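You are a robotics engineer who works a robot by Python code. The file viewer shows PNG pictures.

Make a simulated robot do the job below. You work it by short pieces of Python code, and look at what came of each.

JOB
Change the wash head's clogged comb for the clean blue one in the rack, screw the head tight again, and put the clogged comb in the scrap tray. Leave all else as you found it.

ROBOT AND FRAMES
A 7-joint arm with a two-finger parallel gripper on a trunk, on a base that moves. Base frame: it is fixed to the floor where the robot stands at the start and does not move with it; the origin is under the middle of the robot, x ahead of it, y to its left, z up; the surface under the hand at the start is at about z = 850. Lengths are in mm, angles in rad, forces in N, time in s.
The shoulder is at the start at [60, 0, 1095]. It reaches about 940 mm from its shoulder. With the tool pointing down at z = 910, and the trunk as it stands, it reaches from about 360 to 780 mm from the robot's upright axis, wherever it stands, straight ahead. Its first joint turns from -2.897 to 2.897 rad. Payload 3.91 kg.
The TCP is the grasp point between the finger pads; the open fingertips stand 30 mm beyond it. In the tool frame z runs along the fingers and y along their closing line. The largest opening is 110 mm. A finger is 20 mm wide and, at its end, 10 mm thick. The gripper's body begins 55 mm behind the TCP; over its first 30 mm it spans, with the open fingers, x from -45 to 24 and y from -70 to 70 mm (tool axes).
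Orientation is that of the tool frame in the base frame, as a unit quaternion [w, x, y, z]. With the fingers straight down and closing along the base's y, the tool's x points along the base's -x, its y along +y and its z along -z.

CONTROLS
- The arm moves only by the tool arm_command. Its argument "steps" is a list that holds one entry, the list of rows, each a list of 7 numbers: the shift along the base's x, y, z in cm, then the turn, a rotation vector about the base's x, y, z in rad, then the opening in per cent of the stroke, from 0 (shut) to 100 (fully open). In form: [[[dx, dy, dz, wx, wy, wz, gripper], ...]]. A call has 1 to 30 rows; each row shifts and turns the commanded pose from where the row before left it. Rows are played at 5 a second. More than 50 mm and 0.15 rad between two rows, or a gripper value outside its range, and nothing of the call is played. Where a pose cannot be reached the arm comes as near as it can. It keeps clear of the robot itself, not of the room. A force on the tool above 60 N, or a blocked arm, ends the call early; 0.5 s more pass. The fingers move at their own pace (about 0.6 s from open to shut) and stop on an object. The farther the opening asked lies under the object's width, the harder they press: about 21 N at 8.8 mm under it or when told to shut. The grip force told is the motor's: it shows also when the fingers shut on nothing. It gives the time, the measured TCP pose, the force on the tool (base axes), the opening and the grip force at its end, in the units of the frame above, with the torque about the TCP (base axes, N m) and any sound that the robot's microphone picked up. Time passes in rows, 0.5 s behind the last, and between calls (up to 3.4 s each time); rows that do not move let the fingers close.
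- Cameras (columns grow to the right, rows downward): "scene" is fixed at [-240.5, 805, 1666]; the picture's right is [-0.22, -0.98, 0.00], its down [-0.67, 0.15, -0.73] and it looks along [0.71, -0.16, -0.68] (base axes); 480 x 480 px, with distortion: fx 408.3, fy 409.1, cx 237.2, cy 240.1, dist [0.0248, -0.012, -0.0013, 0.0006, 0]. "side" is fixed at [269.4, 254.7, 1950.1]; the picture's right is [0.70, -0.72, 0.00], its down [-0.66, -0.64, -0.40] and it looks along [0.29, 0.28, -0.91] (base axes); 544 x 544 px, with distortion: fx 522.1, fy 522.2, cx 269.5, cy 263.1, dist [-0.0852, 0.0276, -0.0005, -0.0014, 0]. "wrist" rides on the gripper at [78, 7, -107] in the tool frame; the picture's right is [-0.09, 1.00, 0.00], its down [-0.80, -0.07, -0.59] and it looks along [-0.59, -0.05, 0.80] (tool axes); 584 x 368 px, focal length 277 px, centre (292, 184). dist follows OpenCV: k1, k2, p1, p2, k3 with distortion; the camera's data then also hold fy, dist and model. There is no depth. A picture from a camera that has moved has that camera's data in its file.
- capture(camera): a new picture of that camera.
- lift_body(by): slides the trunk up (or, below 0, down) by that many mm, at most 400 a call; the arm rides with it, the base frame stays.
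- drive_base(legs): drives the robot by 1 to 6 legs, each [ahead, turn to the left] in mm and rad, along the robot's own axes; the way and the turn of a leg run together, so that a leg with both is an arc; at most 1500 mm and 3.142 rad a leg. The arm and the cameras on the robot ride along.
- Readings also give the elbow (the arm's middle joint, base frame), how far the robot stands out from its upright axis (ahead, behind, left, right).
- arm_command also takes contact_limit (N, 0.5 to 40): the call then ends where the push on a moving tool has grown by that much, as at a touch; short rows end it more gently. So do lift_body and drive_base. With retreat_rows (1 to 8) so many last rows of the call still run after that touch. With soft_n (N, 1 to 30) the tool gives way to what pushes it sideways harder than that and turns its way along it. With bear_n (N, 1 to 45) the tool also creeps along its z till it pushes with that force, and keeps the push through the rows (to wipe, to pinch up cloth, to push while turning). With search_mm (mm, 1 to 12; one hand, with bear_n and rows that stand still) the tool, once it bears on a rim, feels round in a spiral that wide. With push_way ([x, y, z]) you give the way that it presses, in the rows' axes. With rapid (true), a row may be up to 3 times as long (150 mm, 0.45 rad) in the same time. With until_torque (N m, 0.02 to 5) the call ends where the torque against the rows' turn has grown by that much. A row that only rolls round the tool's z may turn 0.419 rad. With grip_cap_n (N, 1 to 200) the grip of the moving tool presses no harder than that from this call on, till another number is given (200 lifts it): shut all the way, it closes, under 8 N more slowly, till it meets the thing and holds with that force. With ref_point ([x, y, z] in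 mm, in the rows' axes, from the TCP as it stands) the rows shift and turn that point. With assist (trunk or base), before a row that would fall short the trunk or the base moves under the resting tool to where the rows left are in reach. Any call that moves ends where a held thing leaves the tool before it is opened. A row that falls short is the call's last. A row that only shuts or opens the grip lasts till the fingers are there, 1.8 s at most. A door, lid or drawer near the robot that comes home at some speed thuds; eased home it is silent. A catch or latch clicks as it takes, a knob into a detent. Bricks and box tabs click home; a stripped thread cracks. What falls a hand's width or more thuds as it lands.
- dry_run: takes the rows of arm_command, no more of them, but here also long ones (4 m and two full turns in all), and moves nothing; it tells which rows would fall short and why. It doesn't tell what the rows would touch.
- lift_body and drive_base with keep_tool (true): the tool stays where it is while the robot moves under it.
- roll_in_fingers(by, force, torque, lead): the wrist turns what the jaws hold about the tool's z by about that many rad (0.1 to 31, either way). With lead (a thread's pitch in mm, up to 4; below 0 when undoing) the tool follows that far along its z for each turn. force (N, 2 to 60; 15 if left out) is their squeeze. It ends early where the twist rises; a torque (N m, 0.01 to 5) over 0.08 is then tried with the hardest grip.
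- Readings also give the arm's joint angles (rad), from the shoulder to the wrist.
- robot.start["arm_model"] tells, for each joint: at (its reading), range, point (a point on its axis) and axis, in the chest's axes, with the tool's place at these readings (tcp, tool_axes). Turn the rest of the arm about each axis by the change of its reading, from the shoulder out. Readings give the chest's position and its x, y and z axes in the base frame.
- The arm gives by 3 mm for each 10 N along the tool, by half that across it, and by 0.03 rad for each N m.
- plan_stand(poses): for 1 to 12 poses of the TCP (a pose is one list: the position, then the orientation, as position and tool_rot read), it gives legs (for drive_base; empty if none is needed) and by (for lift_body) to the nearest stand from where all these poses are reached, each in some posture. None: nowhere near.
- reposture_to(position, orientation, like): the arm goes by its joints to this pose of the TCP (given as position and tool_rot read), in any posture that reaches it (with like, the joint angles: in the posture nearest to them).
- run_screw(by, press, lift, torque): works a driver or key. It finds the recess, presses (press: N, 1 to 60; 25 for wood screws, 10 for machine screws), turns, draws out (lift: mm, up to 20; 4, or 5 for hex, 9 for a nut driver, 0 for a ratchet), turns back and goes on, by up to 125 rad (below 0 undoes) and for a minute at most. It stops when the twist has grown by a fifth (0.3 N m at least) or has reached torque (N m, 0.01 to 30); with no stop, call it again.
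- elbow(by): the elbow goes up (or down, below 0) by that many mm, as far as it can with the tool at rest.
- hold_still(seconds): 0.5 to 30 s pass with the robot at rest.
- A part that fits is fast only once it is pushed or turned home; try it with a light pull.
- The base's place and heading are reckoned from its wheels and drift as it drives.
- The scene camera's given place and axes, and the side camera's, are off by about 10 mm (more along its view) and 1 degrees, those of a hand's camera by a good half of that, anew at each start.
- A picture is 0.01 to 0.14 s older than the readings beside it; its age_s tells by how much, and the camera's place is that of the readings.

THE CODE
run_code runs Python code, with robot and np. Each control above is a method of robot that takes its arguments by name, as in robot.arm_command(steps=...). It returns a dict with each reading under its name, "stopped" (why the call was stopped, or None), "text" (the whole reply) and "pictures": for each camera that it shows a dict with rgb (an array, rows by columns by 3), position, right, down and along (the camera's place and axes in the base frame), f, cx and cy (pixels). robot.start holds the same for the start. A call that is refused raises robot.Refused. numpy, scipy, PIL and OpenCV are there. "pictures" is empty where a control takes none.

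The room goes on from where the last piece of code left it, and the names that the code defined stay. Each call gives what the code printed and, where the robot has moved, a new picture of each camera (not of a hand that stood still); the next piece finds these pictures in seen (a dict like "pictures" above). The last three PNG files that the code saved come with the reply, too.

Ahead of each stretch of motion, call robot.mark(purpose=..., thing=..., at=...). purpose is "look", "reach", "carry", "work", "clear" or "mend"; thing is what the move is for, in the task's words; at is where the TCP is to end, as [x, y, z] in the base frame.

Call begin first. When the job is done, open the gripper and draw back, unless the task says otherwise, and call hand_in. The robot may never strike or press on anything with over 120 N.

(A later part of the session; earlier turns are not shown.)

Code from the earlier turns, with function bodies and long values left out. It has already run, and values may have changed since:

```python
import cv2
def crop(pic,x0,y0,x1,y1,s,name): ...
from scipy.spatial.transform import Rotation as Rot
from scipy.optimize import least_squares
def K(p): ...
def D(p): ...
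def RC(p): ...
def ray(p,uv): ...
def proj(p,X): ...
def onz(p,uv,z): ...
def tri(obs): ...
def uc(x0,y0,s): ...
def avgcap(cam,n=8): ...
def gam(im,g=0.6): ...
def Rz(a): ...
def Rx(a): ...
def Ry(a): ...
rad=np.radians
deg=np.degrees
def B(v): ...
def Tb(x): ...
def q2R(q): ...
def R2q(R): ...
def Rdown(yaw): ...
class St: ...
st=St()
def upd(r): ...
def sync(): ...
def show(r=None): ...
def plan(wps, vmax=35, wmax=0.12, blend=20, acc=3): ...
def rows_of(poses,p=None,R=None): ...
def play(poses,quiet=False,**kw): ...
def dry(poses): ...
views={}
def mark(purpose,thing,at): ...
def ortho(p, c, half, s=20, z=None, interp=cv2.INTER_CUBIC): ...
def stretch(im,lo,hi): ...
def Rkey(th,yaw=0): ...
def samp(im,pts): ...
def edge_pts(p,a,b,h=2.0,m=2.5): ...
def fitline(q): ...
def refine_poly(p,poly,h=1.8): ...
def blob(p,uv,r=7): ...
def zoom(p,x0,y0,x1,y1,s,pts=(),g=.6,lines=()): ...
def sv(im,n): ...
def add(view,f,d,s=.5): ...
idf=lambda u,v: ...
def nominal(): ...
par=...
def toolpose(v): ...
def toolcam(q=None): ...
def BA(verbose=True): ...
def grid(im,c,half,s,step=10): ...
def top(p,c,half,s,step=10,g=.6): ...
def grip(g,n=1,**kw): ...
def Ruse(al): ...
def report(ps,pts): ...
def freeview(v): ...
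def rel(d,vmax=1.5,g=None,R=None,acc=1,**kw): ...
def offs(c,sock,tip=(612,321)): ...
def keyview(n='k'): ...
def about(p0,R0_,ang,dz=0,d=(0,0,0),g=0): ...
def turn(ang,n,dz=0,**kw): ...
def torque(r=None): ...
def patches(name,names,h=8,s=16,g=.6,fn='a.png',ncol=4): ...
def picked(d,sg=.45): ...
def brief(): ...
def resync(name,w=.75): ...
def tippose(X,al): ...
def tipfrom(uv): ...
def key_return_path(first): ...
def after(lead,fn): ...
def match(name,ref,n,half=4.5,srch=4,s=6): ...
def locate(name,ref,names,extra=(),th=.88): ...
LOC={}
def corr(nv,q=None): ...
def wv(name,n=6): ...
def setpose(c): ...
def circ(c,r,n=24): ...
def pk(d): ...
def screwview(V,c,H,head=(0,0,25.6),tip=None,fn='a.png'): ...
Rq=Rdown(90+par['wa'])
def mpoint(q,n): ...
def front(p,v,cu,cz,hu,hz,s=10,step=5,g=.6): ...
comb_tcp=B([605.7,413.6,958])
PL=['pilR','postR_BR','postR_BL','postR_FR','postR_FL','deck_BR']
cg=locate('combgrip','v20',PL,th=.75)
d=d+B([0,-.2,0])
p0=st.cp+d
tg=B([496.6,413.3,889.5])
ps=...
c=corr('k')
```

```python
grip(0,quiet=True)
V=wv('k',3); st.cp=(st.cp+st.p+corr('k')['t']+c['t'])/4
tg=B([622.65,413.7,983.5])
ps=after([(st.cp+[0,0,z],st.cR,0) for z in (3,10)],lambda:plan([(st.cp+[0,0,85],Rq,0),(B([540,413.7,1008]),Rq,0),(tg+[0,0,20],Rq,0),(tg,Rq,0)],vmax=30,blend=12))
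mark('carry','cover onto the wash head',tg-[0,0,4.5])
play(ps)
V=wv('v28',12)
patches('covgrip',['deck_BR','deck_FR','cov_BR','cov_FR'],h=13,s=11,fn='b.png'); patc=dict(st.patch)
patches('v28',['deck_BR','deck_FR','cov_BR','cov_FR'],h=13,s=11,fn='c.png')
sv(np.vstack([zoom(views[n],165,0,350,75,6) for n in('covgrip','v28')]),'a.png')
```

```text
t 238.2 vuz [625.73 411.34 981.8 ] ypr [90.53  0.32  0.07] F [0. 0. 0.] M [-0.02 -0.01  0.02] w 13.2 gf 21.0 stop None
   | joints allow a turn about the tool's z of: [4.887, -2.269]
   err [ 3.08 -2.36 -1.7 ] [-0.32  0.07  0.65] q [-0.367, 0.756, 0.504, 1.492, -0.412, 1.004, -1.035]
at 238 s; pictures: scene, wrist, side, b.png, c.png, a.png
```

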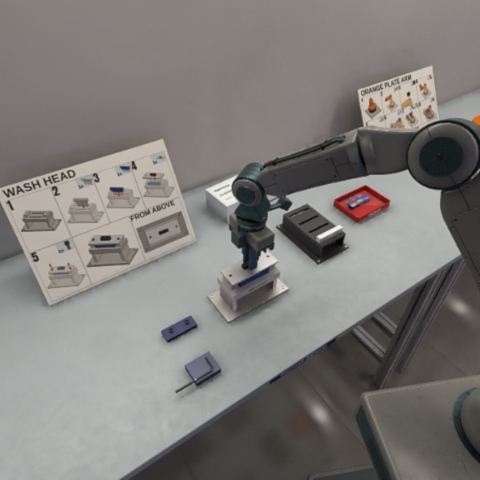

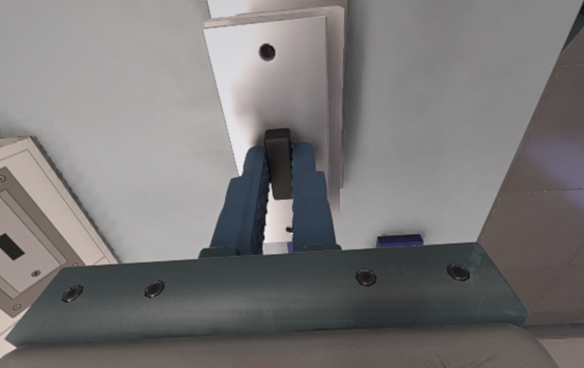

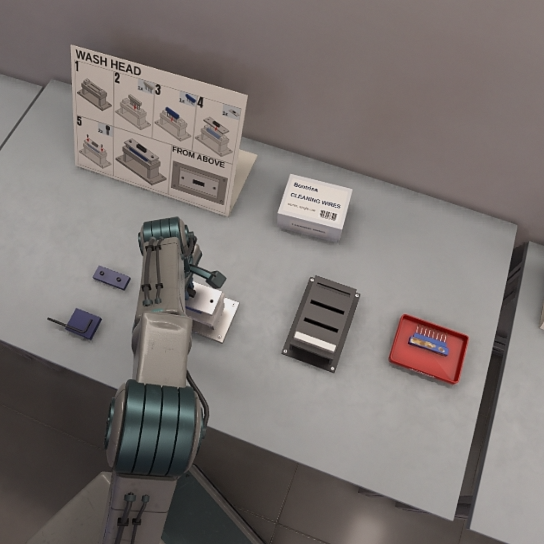

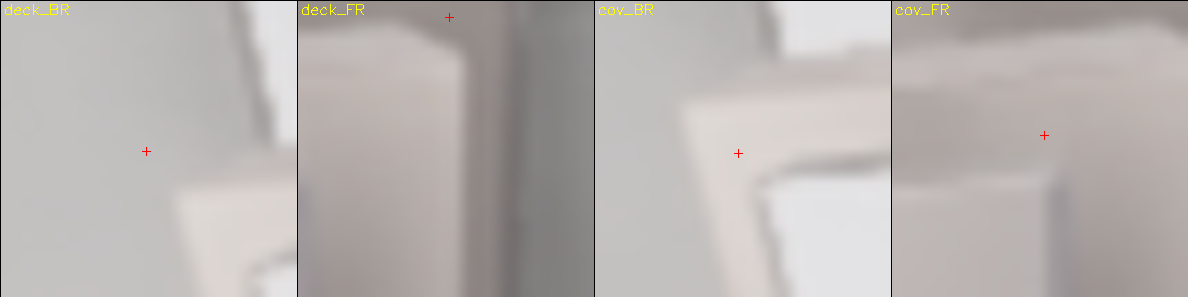

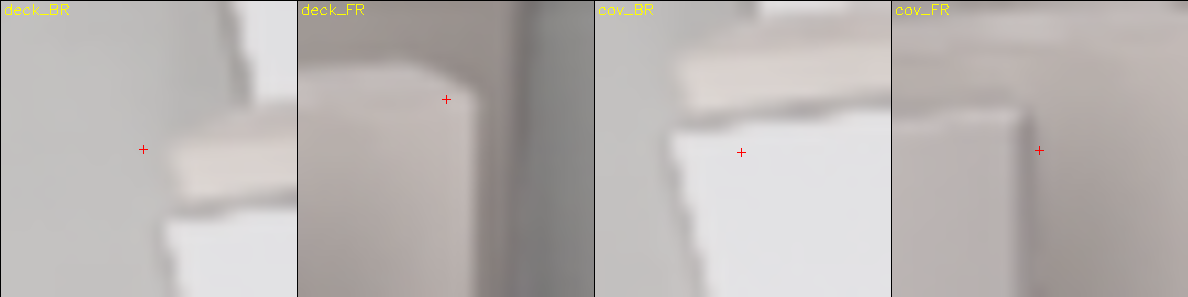

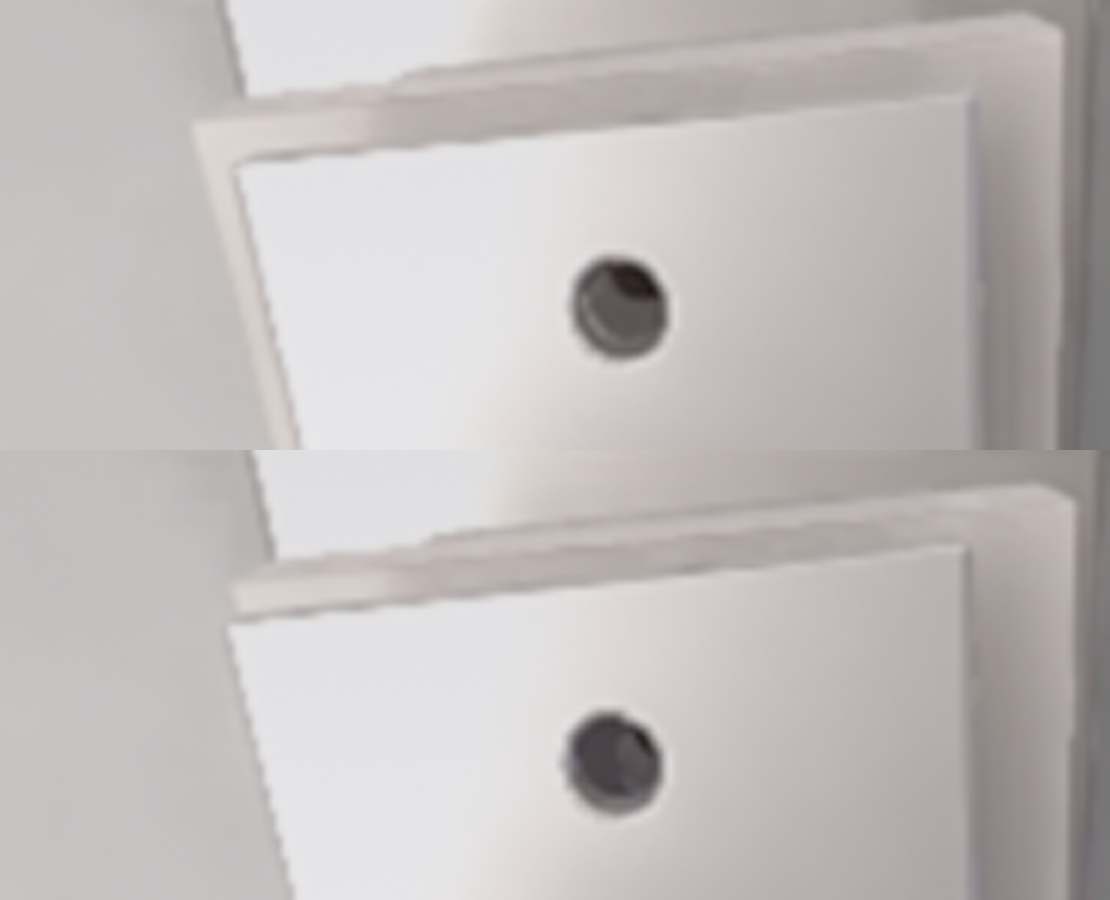

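```python
e28=pk({'deck_BR':(166,146),'deck_FR':(478,93)}); st.patch=patc; ecg=pk({'deck_BR':(172,192),'deck_FR':(466,58)})
cc0=locate('covgrip','v20',[],extra=ecg); c=locate('v28','v20',[],extra=e28)
sv(np.vstack([top(x,(592,413,par['dz']),(14,80),8,5,g=.8) for x in(cc0,c)]+[top(x,(598,413,z),(14,80),8,5,g=.8) for x,z in((cc0,947.2),(c,950))]),'a.png')
sv(np.hstack([zoom(views[n],195,0,355,250,4,g=.8) for n in('covgrip','v28')]),'b.png')
```

```text
located ['deck_BR', 'deck_FR'] rms 0.12 tcp [623.09 413.1  979.23] corr [ 0.69 -1.53  0.02 -0.06  0.    0.  ]
located ['deck_BR', 'deck_FR'] rms 0.08 tcp [624.46 411.87 982.99] corr [ 1.26  0.07 -0.72  0.06 -0.03  0.02]
at 238 s; pictures: a.png, b.png
```

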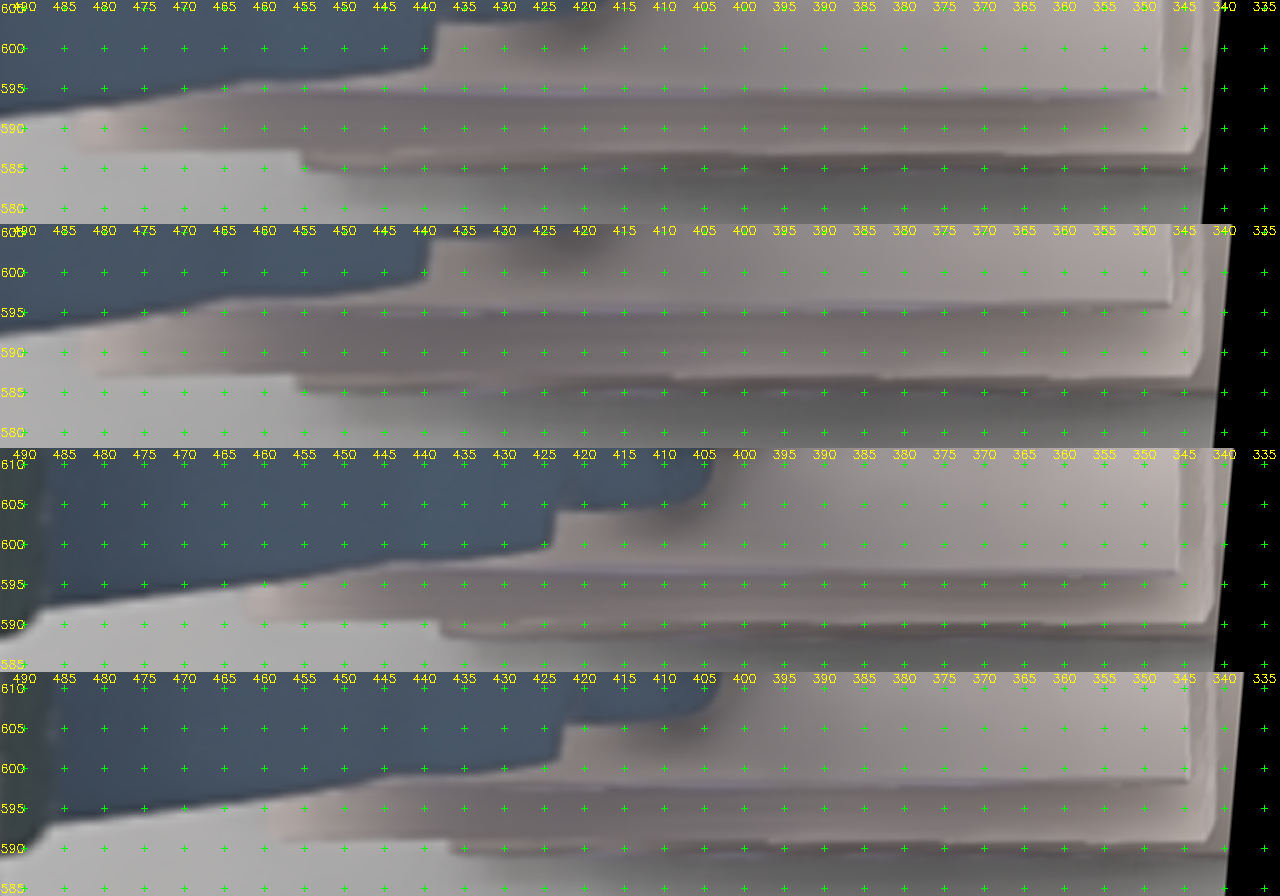

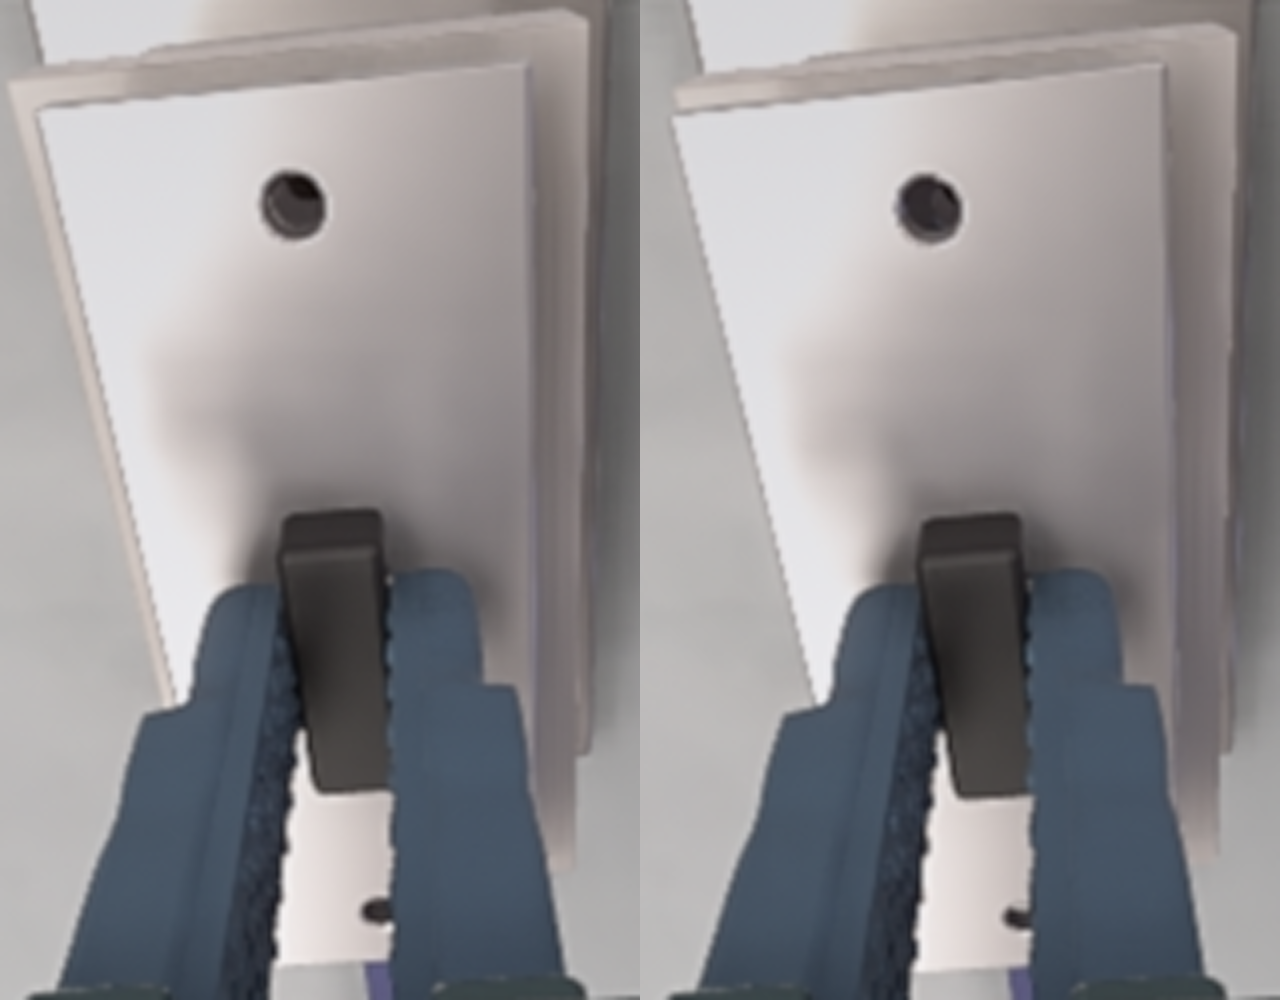

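```python
def edge_v(c,v0,z,u0,u1,h=1.6,slope=0.):
    a=proj(c,B([v0+slope*(u0-413.7),u0,z]))[0]; b=proj(c,B([v0+slope*(u1-413.7),u1,z]))[0]
    q=edge_pts(c,a,b,h); X=np.array([Tb(onz(c,x,z)) for x in q]); k=np.polyfit(X[:,1]-413.7,X[:,0],1)
    e=X[:,0]-np.polyval(k,X[:,1]-413.7); m=np.abs(e)<2*e.std(); k=np.polyfit(X[m,1]-413.7,X[m,0],1)
    return np.array([k[1],-deg(k[0]),e.std()])
def cover_meas(c,z,v0,sl=0):
    h=Tb(onz(c,blob(c,proj(c,B([v0,357,z]))[0],13),z))
    print('holeR',h,'back',edge_v(c,v0+26.4,z,350,420,slope=sl),'front',edge_v(c,v0-26.4,z,350,415,slope=sl),'deck',edge_v(c,587,par['dz'],348,478,1.3))
    return h
cover_meas(cc0,947.17,623); h=cover_meas(c,c['t'][2]-30.8,624.6,-.008)
print(mpoint(par,'pilR'),mpoint(par,'pilL'))
for x in(cc0,c): print(deg(Tb(Rot.from_matrix(x['Rt']@Rq.T).as_rotvec())))
```

```text
holeR [622.79 357.09 947.17] back [649.31  -0.37   0.08] front [596.29   0.41   0.12] deck [586.94  -0.2    0.14]
holeR [624.9  355.83 952.19] back [650.63   0.41   0.08] front [597.43   1.43   0.16] deck [586.97  -0.14   0.19]
[622.52 357.69 940.87] [622.78 469.68 940.87]
[-0.05  0.11  0.19]
[-0.37  0.09  0.48]
at 238 s; pictures: none, as the robot has not moved
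```

```python
hole_t=c['Rt'].T@(B(h)-c['t']); print(hole_t)
setpose(c); Rc=Rz(rad(-.18))@Rq
PR=B(mpoint(par,'pilR')); PLf=B(mpoint(par,'pilL'))
g0=np.r_[PR[:2],par['cz']]-Rc@hole_t
ps=[((st.cp+g0+[0,0,3.5])/2,Rc,0)]+[(g0+[0,0,z],Rc,0) for z in(3.2,2.4,1.6,.9,.3,-.2)]
play(ps,contact_limit=4)
V=wv('v29',12); c=locate('v29','covgrip',['deck_BR','deck_FR'],th=.7)
h=cover_meas(c,947.17,622.7)
sv(np.vstack([zoom(views[n],165,0,350,75,6) for n in('covgrip','v29')]),'a.png')
sv(np.hstack([zoom(views[n],252,34,284,66,16) for n in('covgrip','v29')]),'b.png')
```

```text
[55.84 -0.14 31.16]
t 239.9 vuz [622.05 413.91 979.1 ] ypr [89.54 -0.35  0.09] F [-0.93 -0.14 -0.9 ] M [-0.01  0.04  0.01] w 13.2 gf 20.6 stop None
   | joints allow a turn about the tool's z of: [4.887, -2.269]
   err [-0.62  0.38  0.97] [ 0.35  0.09 -0.16] q [-0.368, 0.757, 0.506, 1.503, -0.403, 0.988, -1.021]
located ['deck_BR', 'deck_FR'] rms 2.64 tcp [621.24 415.   979.28] corr [-1.01 -0.4  -1.26  0.08 -0.01  0.34]
holeR [621.98 359.02 947.17] back [648.48  -0.08   0.06] front [595.53   0.1    0.12] deck [586.46   0.26   0.1 ]
at 240 s; pictures: scene, wrist, side, a.png, b.png
```

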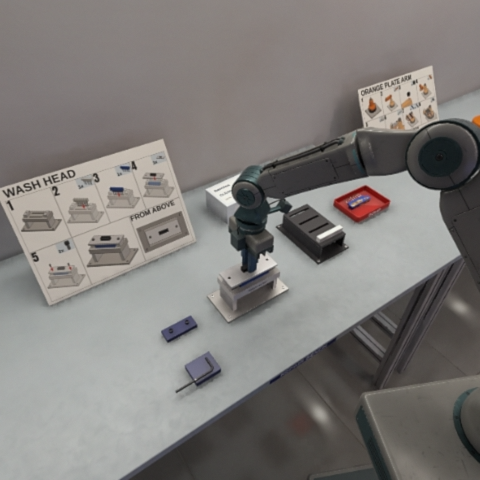

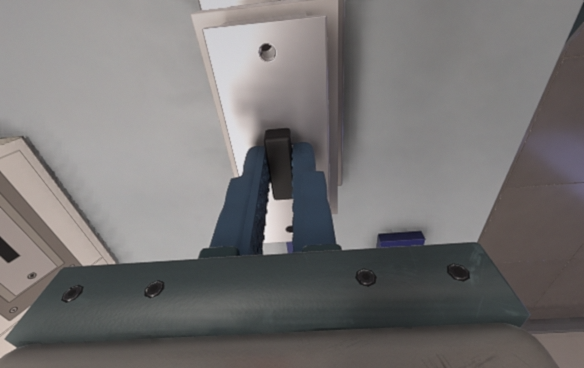

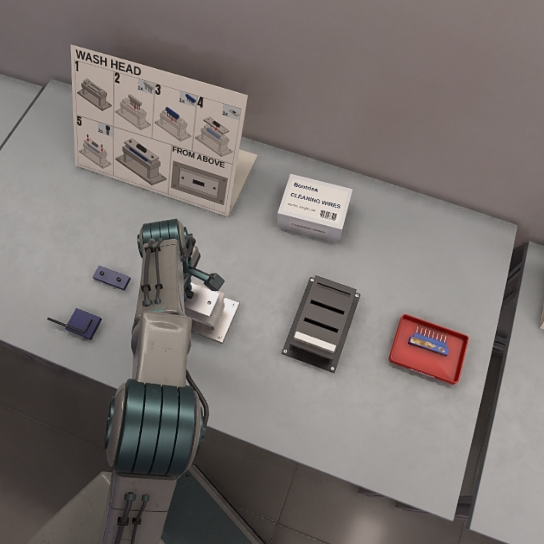

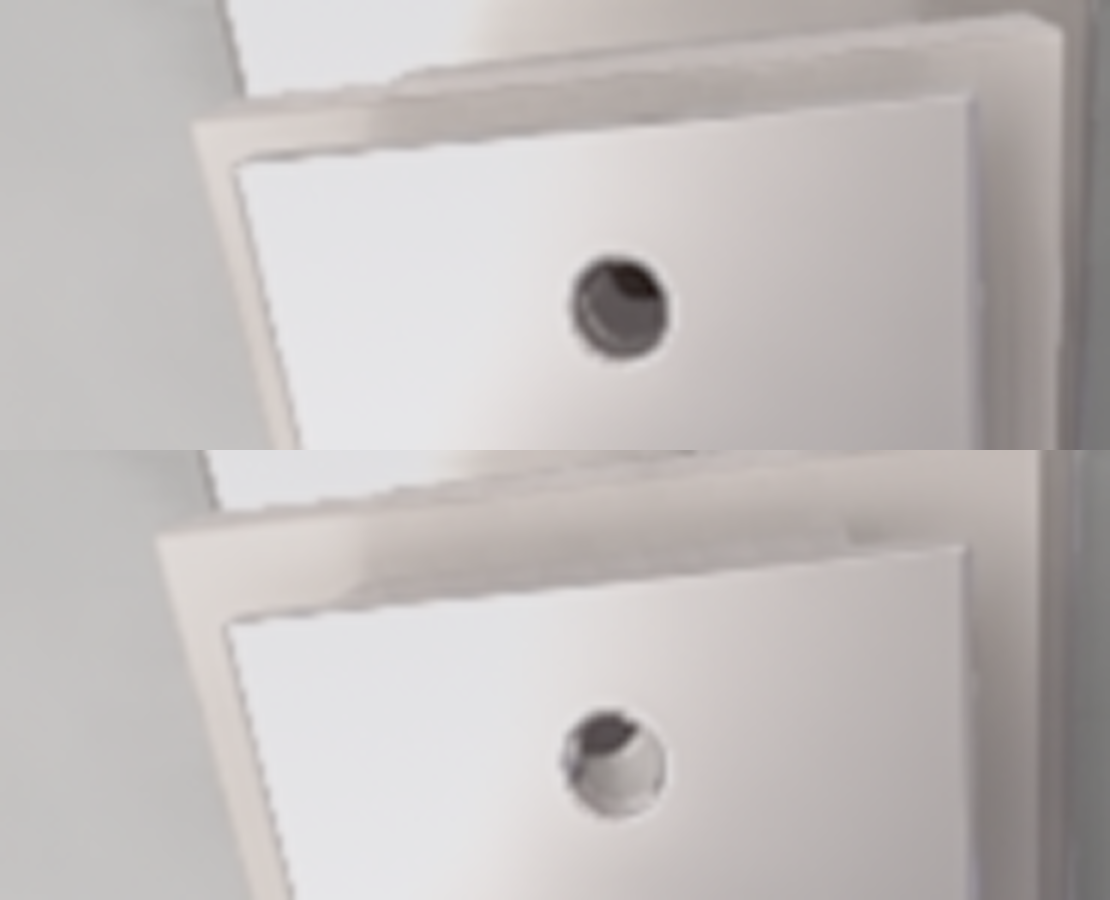

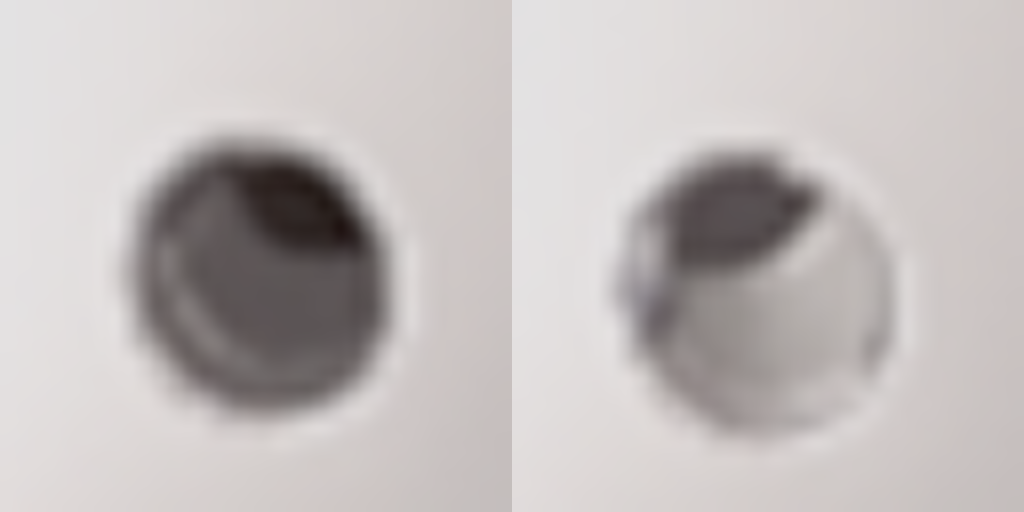

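```python
def locate_e(name,pts,segs,h=1.5,its=3):
    # pose from picked points plus straight edges (segments in bench axes)
    v=views[name]; X=np.array([B(mpoint(par,n)) for n,_ in pts]); U=np.array([u for _,u in pts]); E=[]
    def res(x):
        q=dict(par); q.update({name+':%d'%i:x[i] for i in range(6)}); c=corr(name,q); out=[]
        if len(pts): out.append(((proj(c,X)-U)/.3).ravel())
        for (a,b),qq in E:
            A_,B_=proj(c,[B(a),B(b)]); d=(B_-A_)/np.linalg.norm(B_-A_); out.append((qq-A_)@[-d[1],d[0]]/.2*np.sqrt(3/len(qq)))
        return np.concatenate(out+[x[:3]/1.,x[3:]/.1,(c['t']-v['tcp'])/1.])
    x=np.zeros(6)
    for it in range(its):
        x=least_squares(res,x,loss='soft_l1',f_scale=1.5).x; LOC[name]=x; c=corr(name)
        if it<its-1: E=[(s,q) for s in segs for q in [edge_pts(c,*proj(c,[B(s[0]),B(s[1])]),h)] if len(q)>10]
    print('tcp',Tb(c['t']),'corr',x,'cost %.1f'%np.sum(res(x)**2)); return c
def seg(a,b,t0,t1): a=mpoint(par,a); b=mpoint(par,b); return (a+(b-a)*t0,a+(b-a)*t1)
DS=[seg('deck_FR','deck_FL',.02,.95),seg('deck_BR','deck_BL',.01,.55)]
cc0=locate_e('covgrip',ecg,DS); cover_meas(cc0,947.17,623)
c=locate_e('v29',[('deck_BR',uc(165,0,6)(154,87))],DS)
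def cov_state(c):
    h=c['t']+c['Rt']@hole_t; z=h[2]; v0=Tb(h)[0]
    b=edge_v(c,v0+26.4,z,350,420); print('holeR',Tb(h),'off',Tb(h-PR)[:2],'back',b,'tilt',deg(Tb(Rot.from_matrix(c['Rt']@Rq.T).as_rotvec())))
    return h,b
h,b=cov_state(c)
```

```text
tcp [623.2  413.   979.64] corr [ 0.8  -1.63  0.43  0.02 -0.02 -0.03] cost 14.0
holeR [622.92 357.1  947.17] back [649.55  -0.43   0.08] front [596.36   0.38   0.13] deck [587.    -0.2    0.14]
tcp [621.85 415.75 979.56] corr [-0.39  0.35 -0.97  0.03  0.01 -0.09] cost 9.5
holeR [621.43 360.07 948.12] off [-1.09  2.38] back [648.07  -0.57   0.08] tilt [ 0.29  0.2  -0.35]
at 240 s; pictures: none, as the robot has not moved
```

```python
def holeview(cs,fn='b.png'):
    sv(np.hstack([zoom(x,250,32,286,68,15,g=.8,lines=[proj(x,circ(PR,2.95)),proj(x,circ(np.r_[PR[:2],par['cz']],3.5))]) for x in cs]),fn)
holeview([cc0,c])
```

```text
at 240 s; pictures: b.png
```

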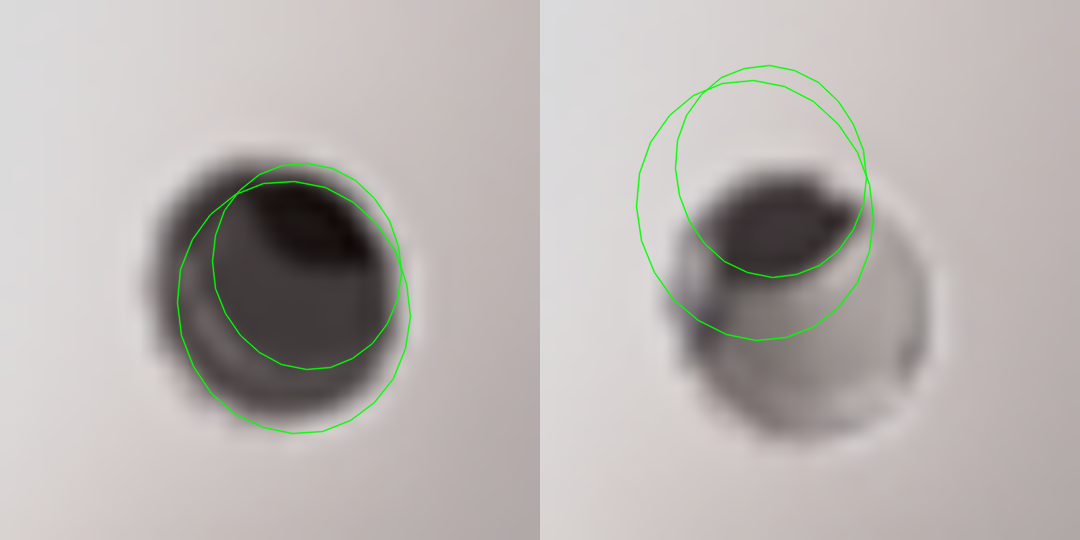

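```python
def ends(c,z): 
    out=[]
    for Pp in(PLf,PR):
        X=Tb(Pp); X[2]=z; im=top(c,X,(7,14),20,5,g=.8); cv2.circle(im,(280,140),70,(255,0,0),1,cv2.LINE_AA); out.append(im)
    return np.hstack(out)
c19=locate_e('v19',[('deck_BR',match('v19','covgrip','deck_BR')[0])],DS)
sv(np.vstack([ends(c19,947.17),ends(cc0,947.17),ends(c,948.3),ends(corr('v16'),947.17)]),'a.png')
print(edge_v(c19,649.2,947.17,350,425))
```

```text
tcp [621.37 414.59 986.44] corr [ 0.56  0.15 -0.22 -0.01 -0.   -0.08] cost 15.1
[649.09  -0.18   0.23]
at 240 s; pictures: a.png
```

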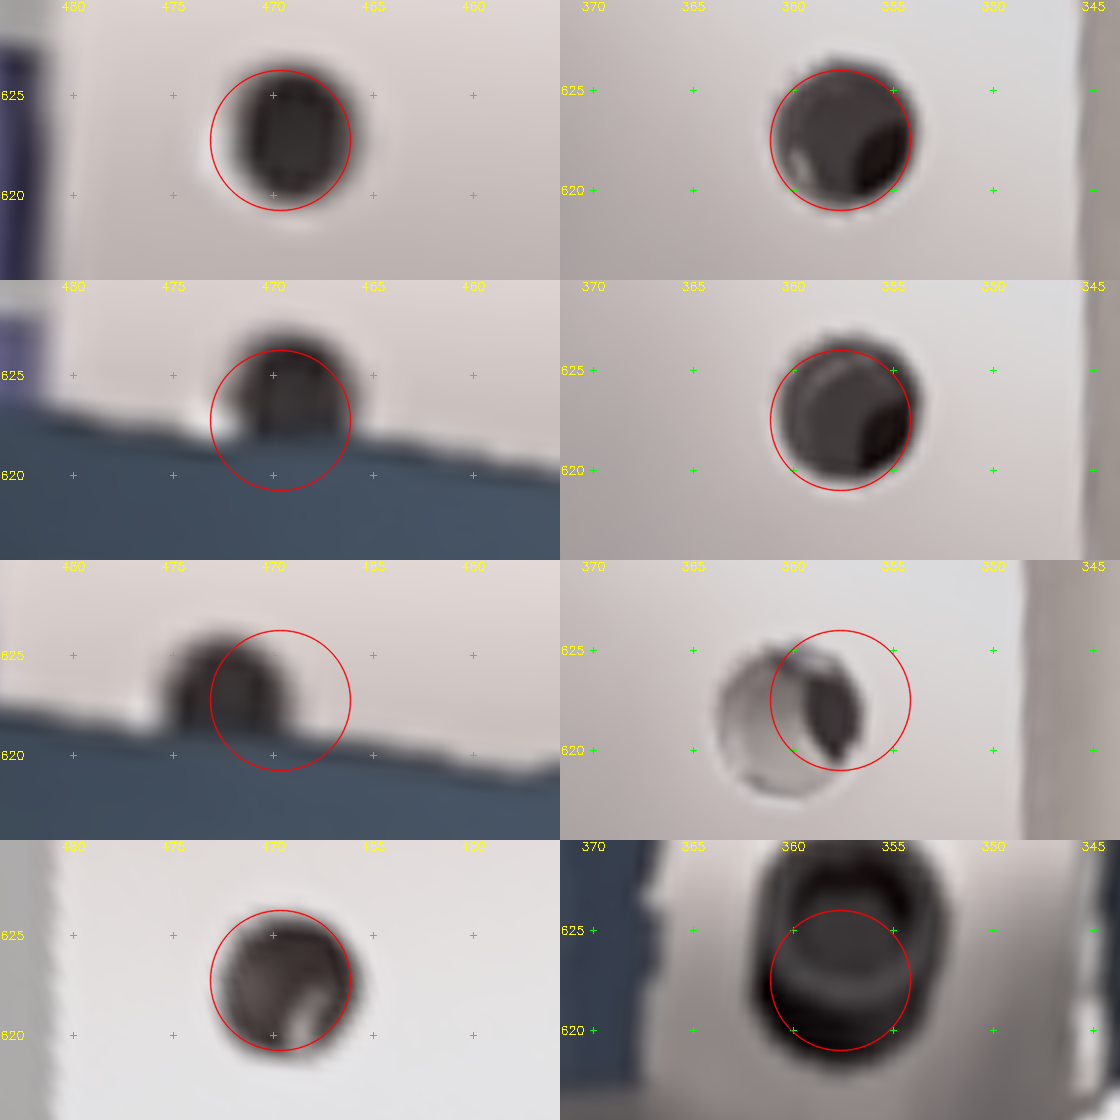

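```python
def nudge(d,w=(0,0,0),n=3,**kw):
    p0,R0_=st.cp.copy(),st.cR.copy()
    return play([(p0+B(d)*(i+1)/n,Rot.from_rotvec(rad(B(w))*(i+1)/n).as_matrix()@R0_,st.g) for i in range(n)],**kw)
nudge([.55,-1.65,-1.0],[-.18,-.12,.25])
def covcheck(n='v30'):
    V=wv(n,12); uv,sc=match(n,'v29','deck_BR',half=3,srch=5); print(sc)
    c=locate_e(n,[('deck_BR',uv)],DS); h,b=cov_state(c)
    sv(ends(c,max(h[2],947.17)),'a.png'); holeview([cc0,c]); return c
c=covcheck()
```

```text
t 240.7 vuz [622.02 412.83 980.  ] ypr [89.54  0.22 -0.29] F [0.51 0.43 1.2 ] M [-0.1   0.02 -0.03] w 13.2 gf 21.1 stop None
   | joints allow a turn about the tool's z of: [4.887, -2.269]
   err [-1.19  0.96  2.87] [-0.04 -0.16 -0.41] q [-0.37, 0.752, 0.501, 1.513, -0.412, 0.979, -1.016]
0.9964575171470642
tcp [621.4  414.61 979.07] corr [-0.67  0.44 -0.55  0.03  0.02 -0.05] cost 7.6
holeR [621.21 358.7  948.03] off [-1.3   1.02] back [647.78  -0.43   0.08] tilt [-0.13 -0.2  -0.33]
at 241 s; pictures: scene, wrist, side, a.png, b.png
```

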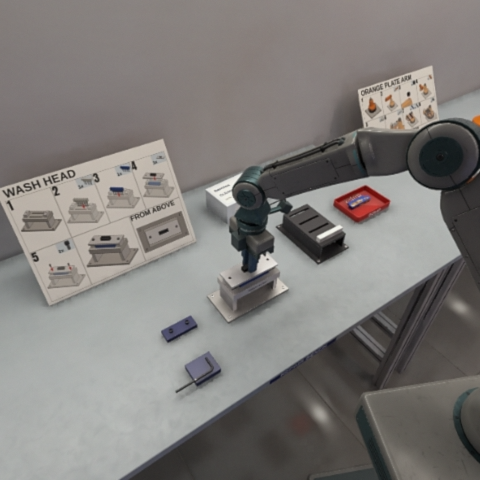

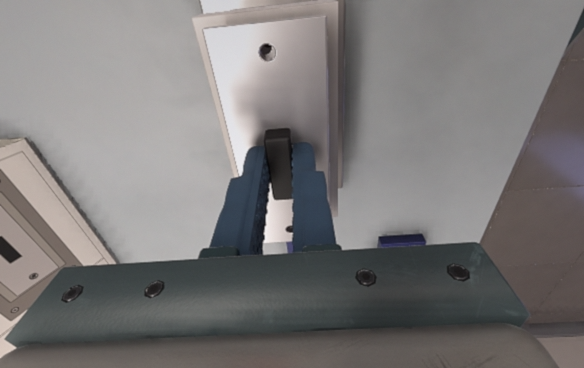

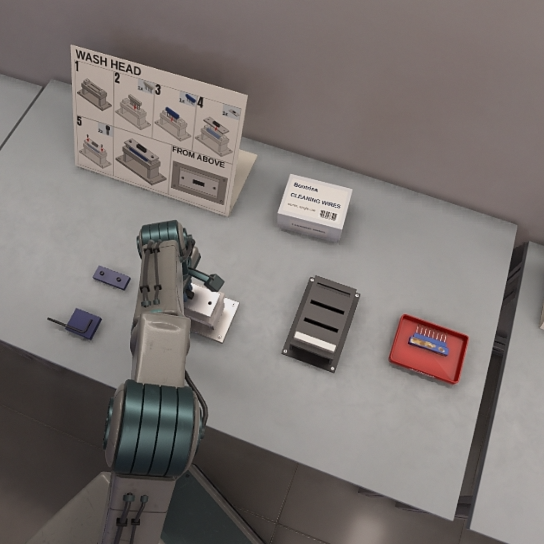

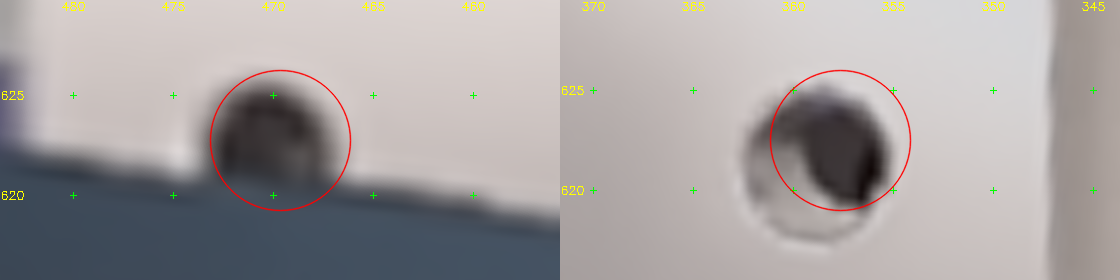

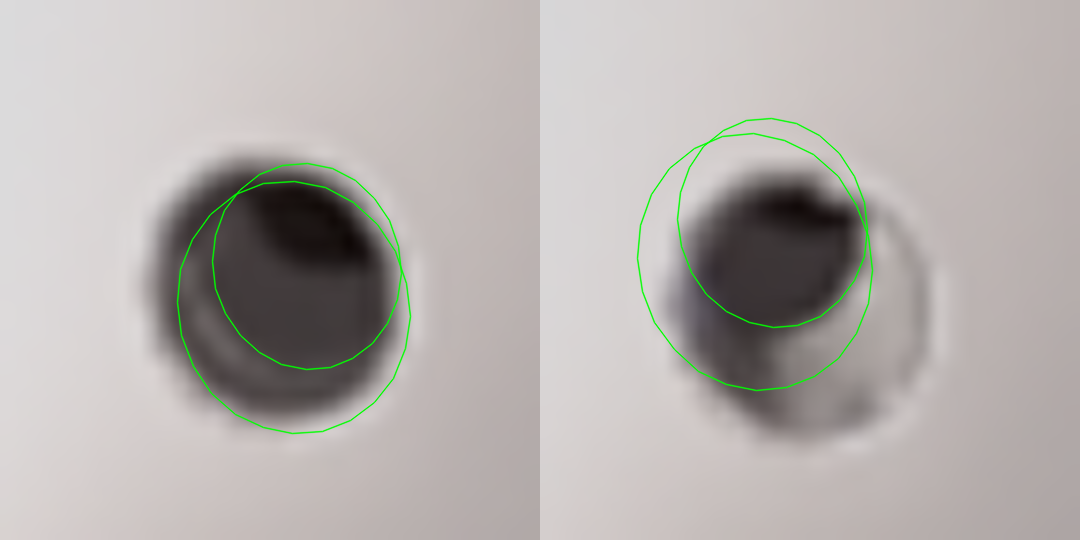

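```python
nudge([1.05,-1.0,0],[0,0,.3])
c=covcheck()
```

```text
t 241.5 vuz [622.36 412.36 978.1 ] ypr [90.11  0.16  0.03] F [-0.37 -0.6   0.5 ] M [0.02 0.   0.01] w 13.0 gf 20.8 stop None
   | joints allow a turn about the tool's z of: [4.887, -2.269]
   err [-1.9   1.48  0.97] [ 0.02  0.15 -0.14] q [-0.367, 0.756, 0.503, 1.508, -0.412, 0.984, -1.026]
0.9956643581390381
tcp [621.87 412.58 978.58] corr [ 1.32 -0.2  -0.41  0.   -0.01 -0.22] cost 15.3
holeR [621.89 356.7  947.5 ] off [-0.62 -0.99] back [648.06  -0.06   0.08] tilt [-0.08  0.03  0.02]
at 242 s; pictures: scene, wrist, side, a.png, b.png
```

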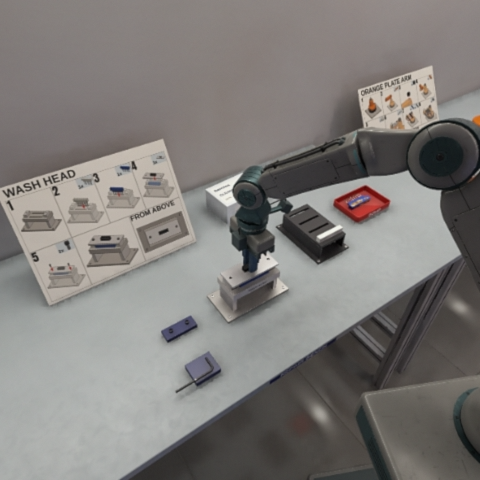

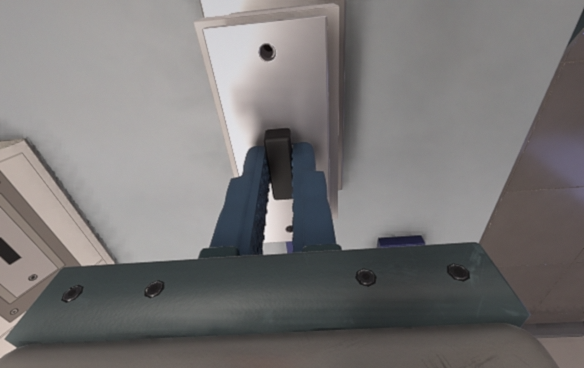

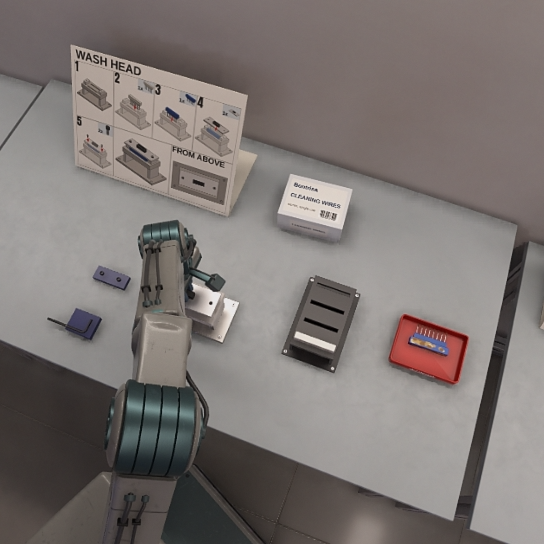

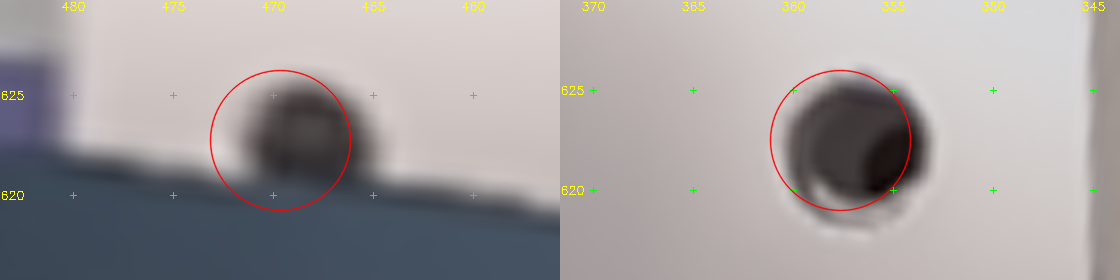

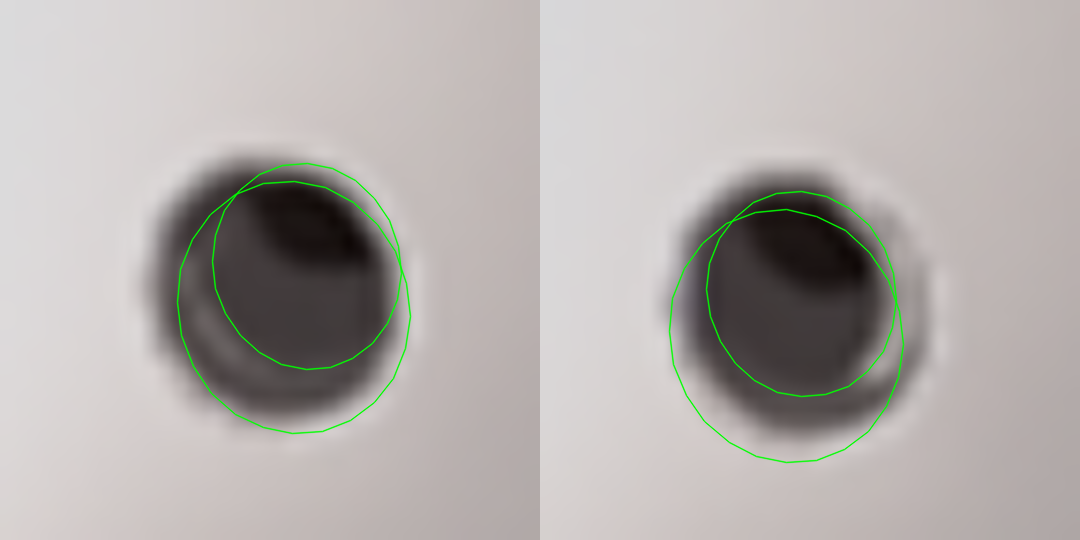

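```python
nudge([.75,.6,-.1],n=2)
c=covcheck()
```

```text
t 242.4 vuz [623.17 413.97 979.  ] ypr [90.11  0.25 -0.03] F [0.8  0.09 1.3 ] M [-0.08  0.   -0.02] w 13.0 gf 20.9 stop None
   | joints allow a turn about the tool's z of: [4.887, -2.269]
   err [-1.85  2.5   1.97] [-0.08  0.09 -0.14] q [-0.368, 0.759, 0.503, 1.503, -0.412, 0.986, -1.026]
0.9944958686828613
tcp [623.58 413.23 979.17] corr [ 0.94 -0.6   1.5   0.02 -0.01 -0.09] cost 18.0
holeR [623.69 357.35 948.09] off [ 1.17 -0.33] back [649.77   0.02   0.08] tilt [-0.08  0.01  0.09]
at 242 s; pictures: scene, wrist, side, a.png, b.png
```

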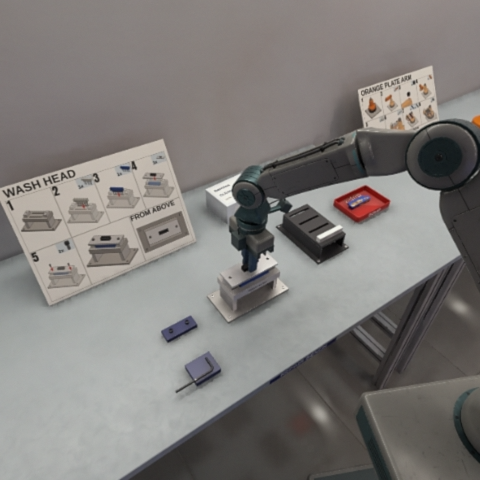

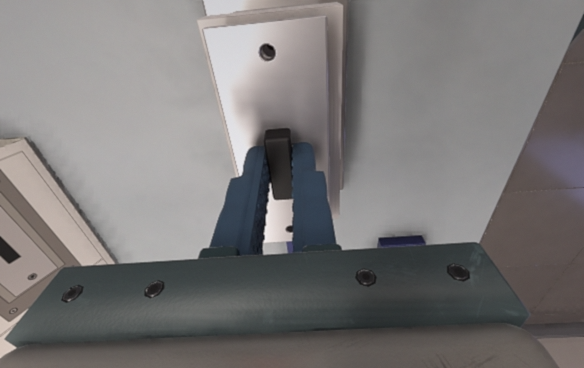

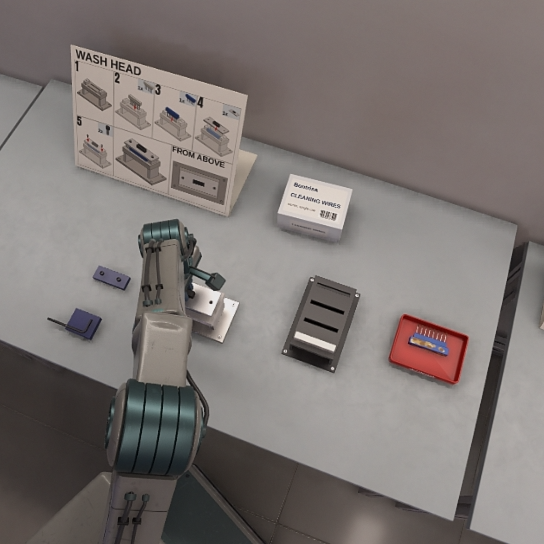

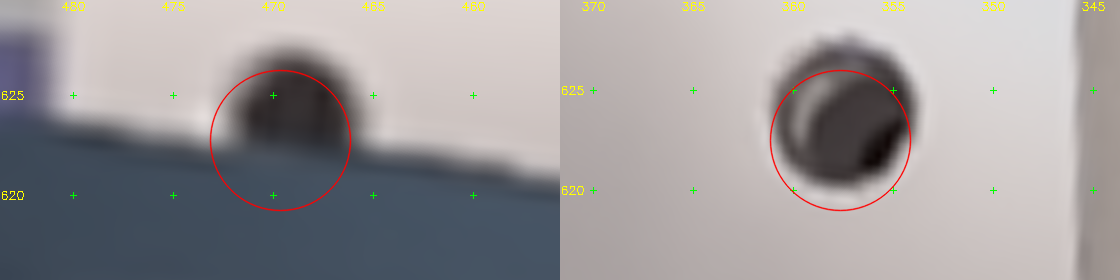

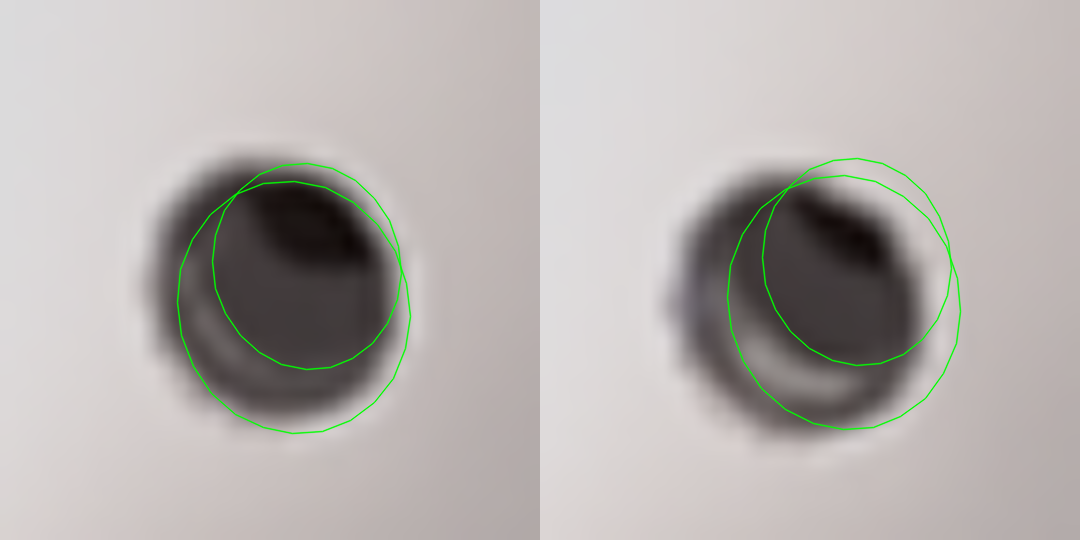

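```python
nudge([-.8,.05,0],n=2,quiet=True)
c=covcheck()
off=Tb(c['t']+c['Rt']@hole_t-PR)[:2]
if np.linalg.norm(off)<1.0:
    mark('clear','wash head cover',st.cp+[0,0,25])
    grip(20); c=covcheck('v31'); sv(ends(c,947.17),'a.png')
```

```text
0.9959618449211121
tcp [622.96 413.34 978.83] corr [ 0.51 -0.05  0.1   0.04 -0.01  0.03] cost 8.9
holeR [623.18 357.41 947.84] off [ 0.66 -0.28] back [649.19   0.1    0.08] tilt [-0.17 -0.08  0.16]
t 243.6 vuz [622.39 413.43 978.8 ] ypr [90.11  0.25 -0.03] F [ 0.25 -0.43  0.3 ] M [-0.02  0.04 -0.02] w 22.0 gf 0.1 stop None
   | mean force: [0.44, -0.05, 0.37]
   | joints allow a turn about the tool's z of: [4.887, -2.269]
   err [-1.83  1.91  1.77] [-0.08  0.09 -0.14] q [-0.37, 0.756, 0.503, 1.508, -0.412, 0.983, -1.025]
0.9967664480209351
tcp [622.16 413.49 978.41] corr [ 0.06 -0.03  0.18  0.01  0.   -0.01] cost 18.4
holeR [622.33 357.55 947.44] off [-0.19 -0.14] back [648.84   0.01   0.2 ] tilt [-0.19 -0.04  0.13]
at 244 s; pictures: scene, wrist, side, b.png, a.png
```

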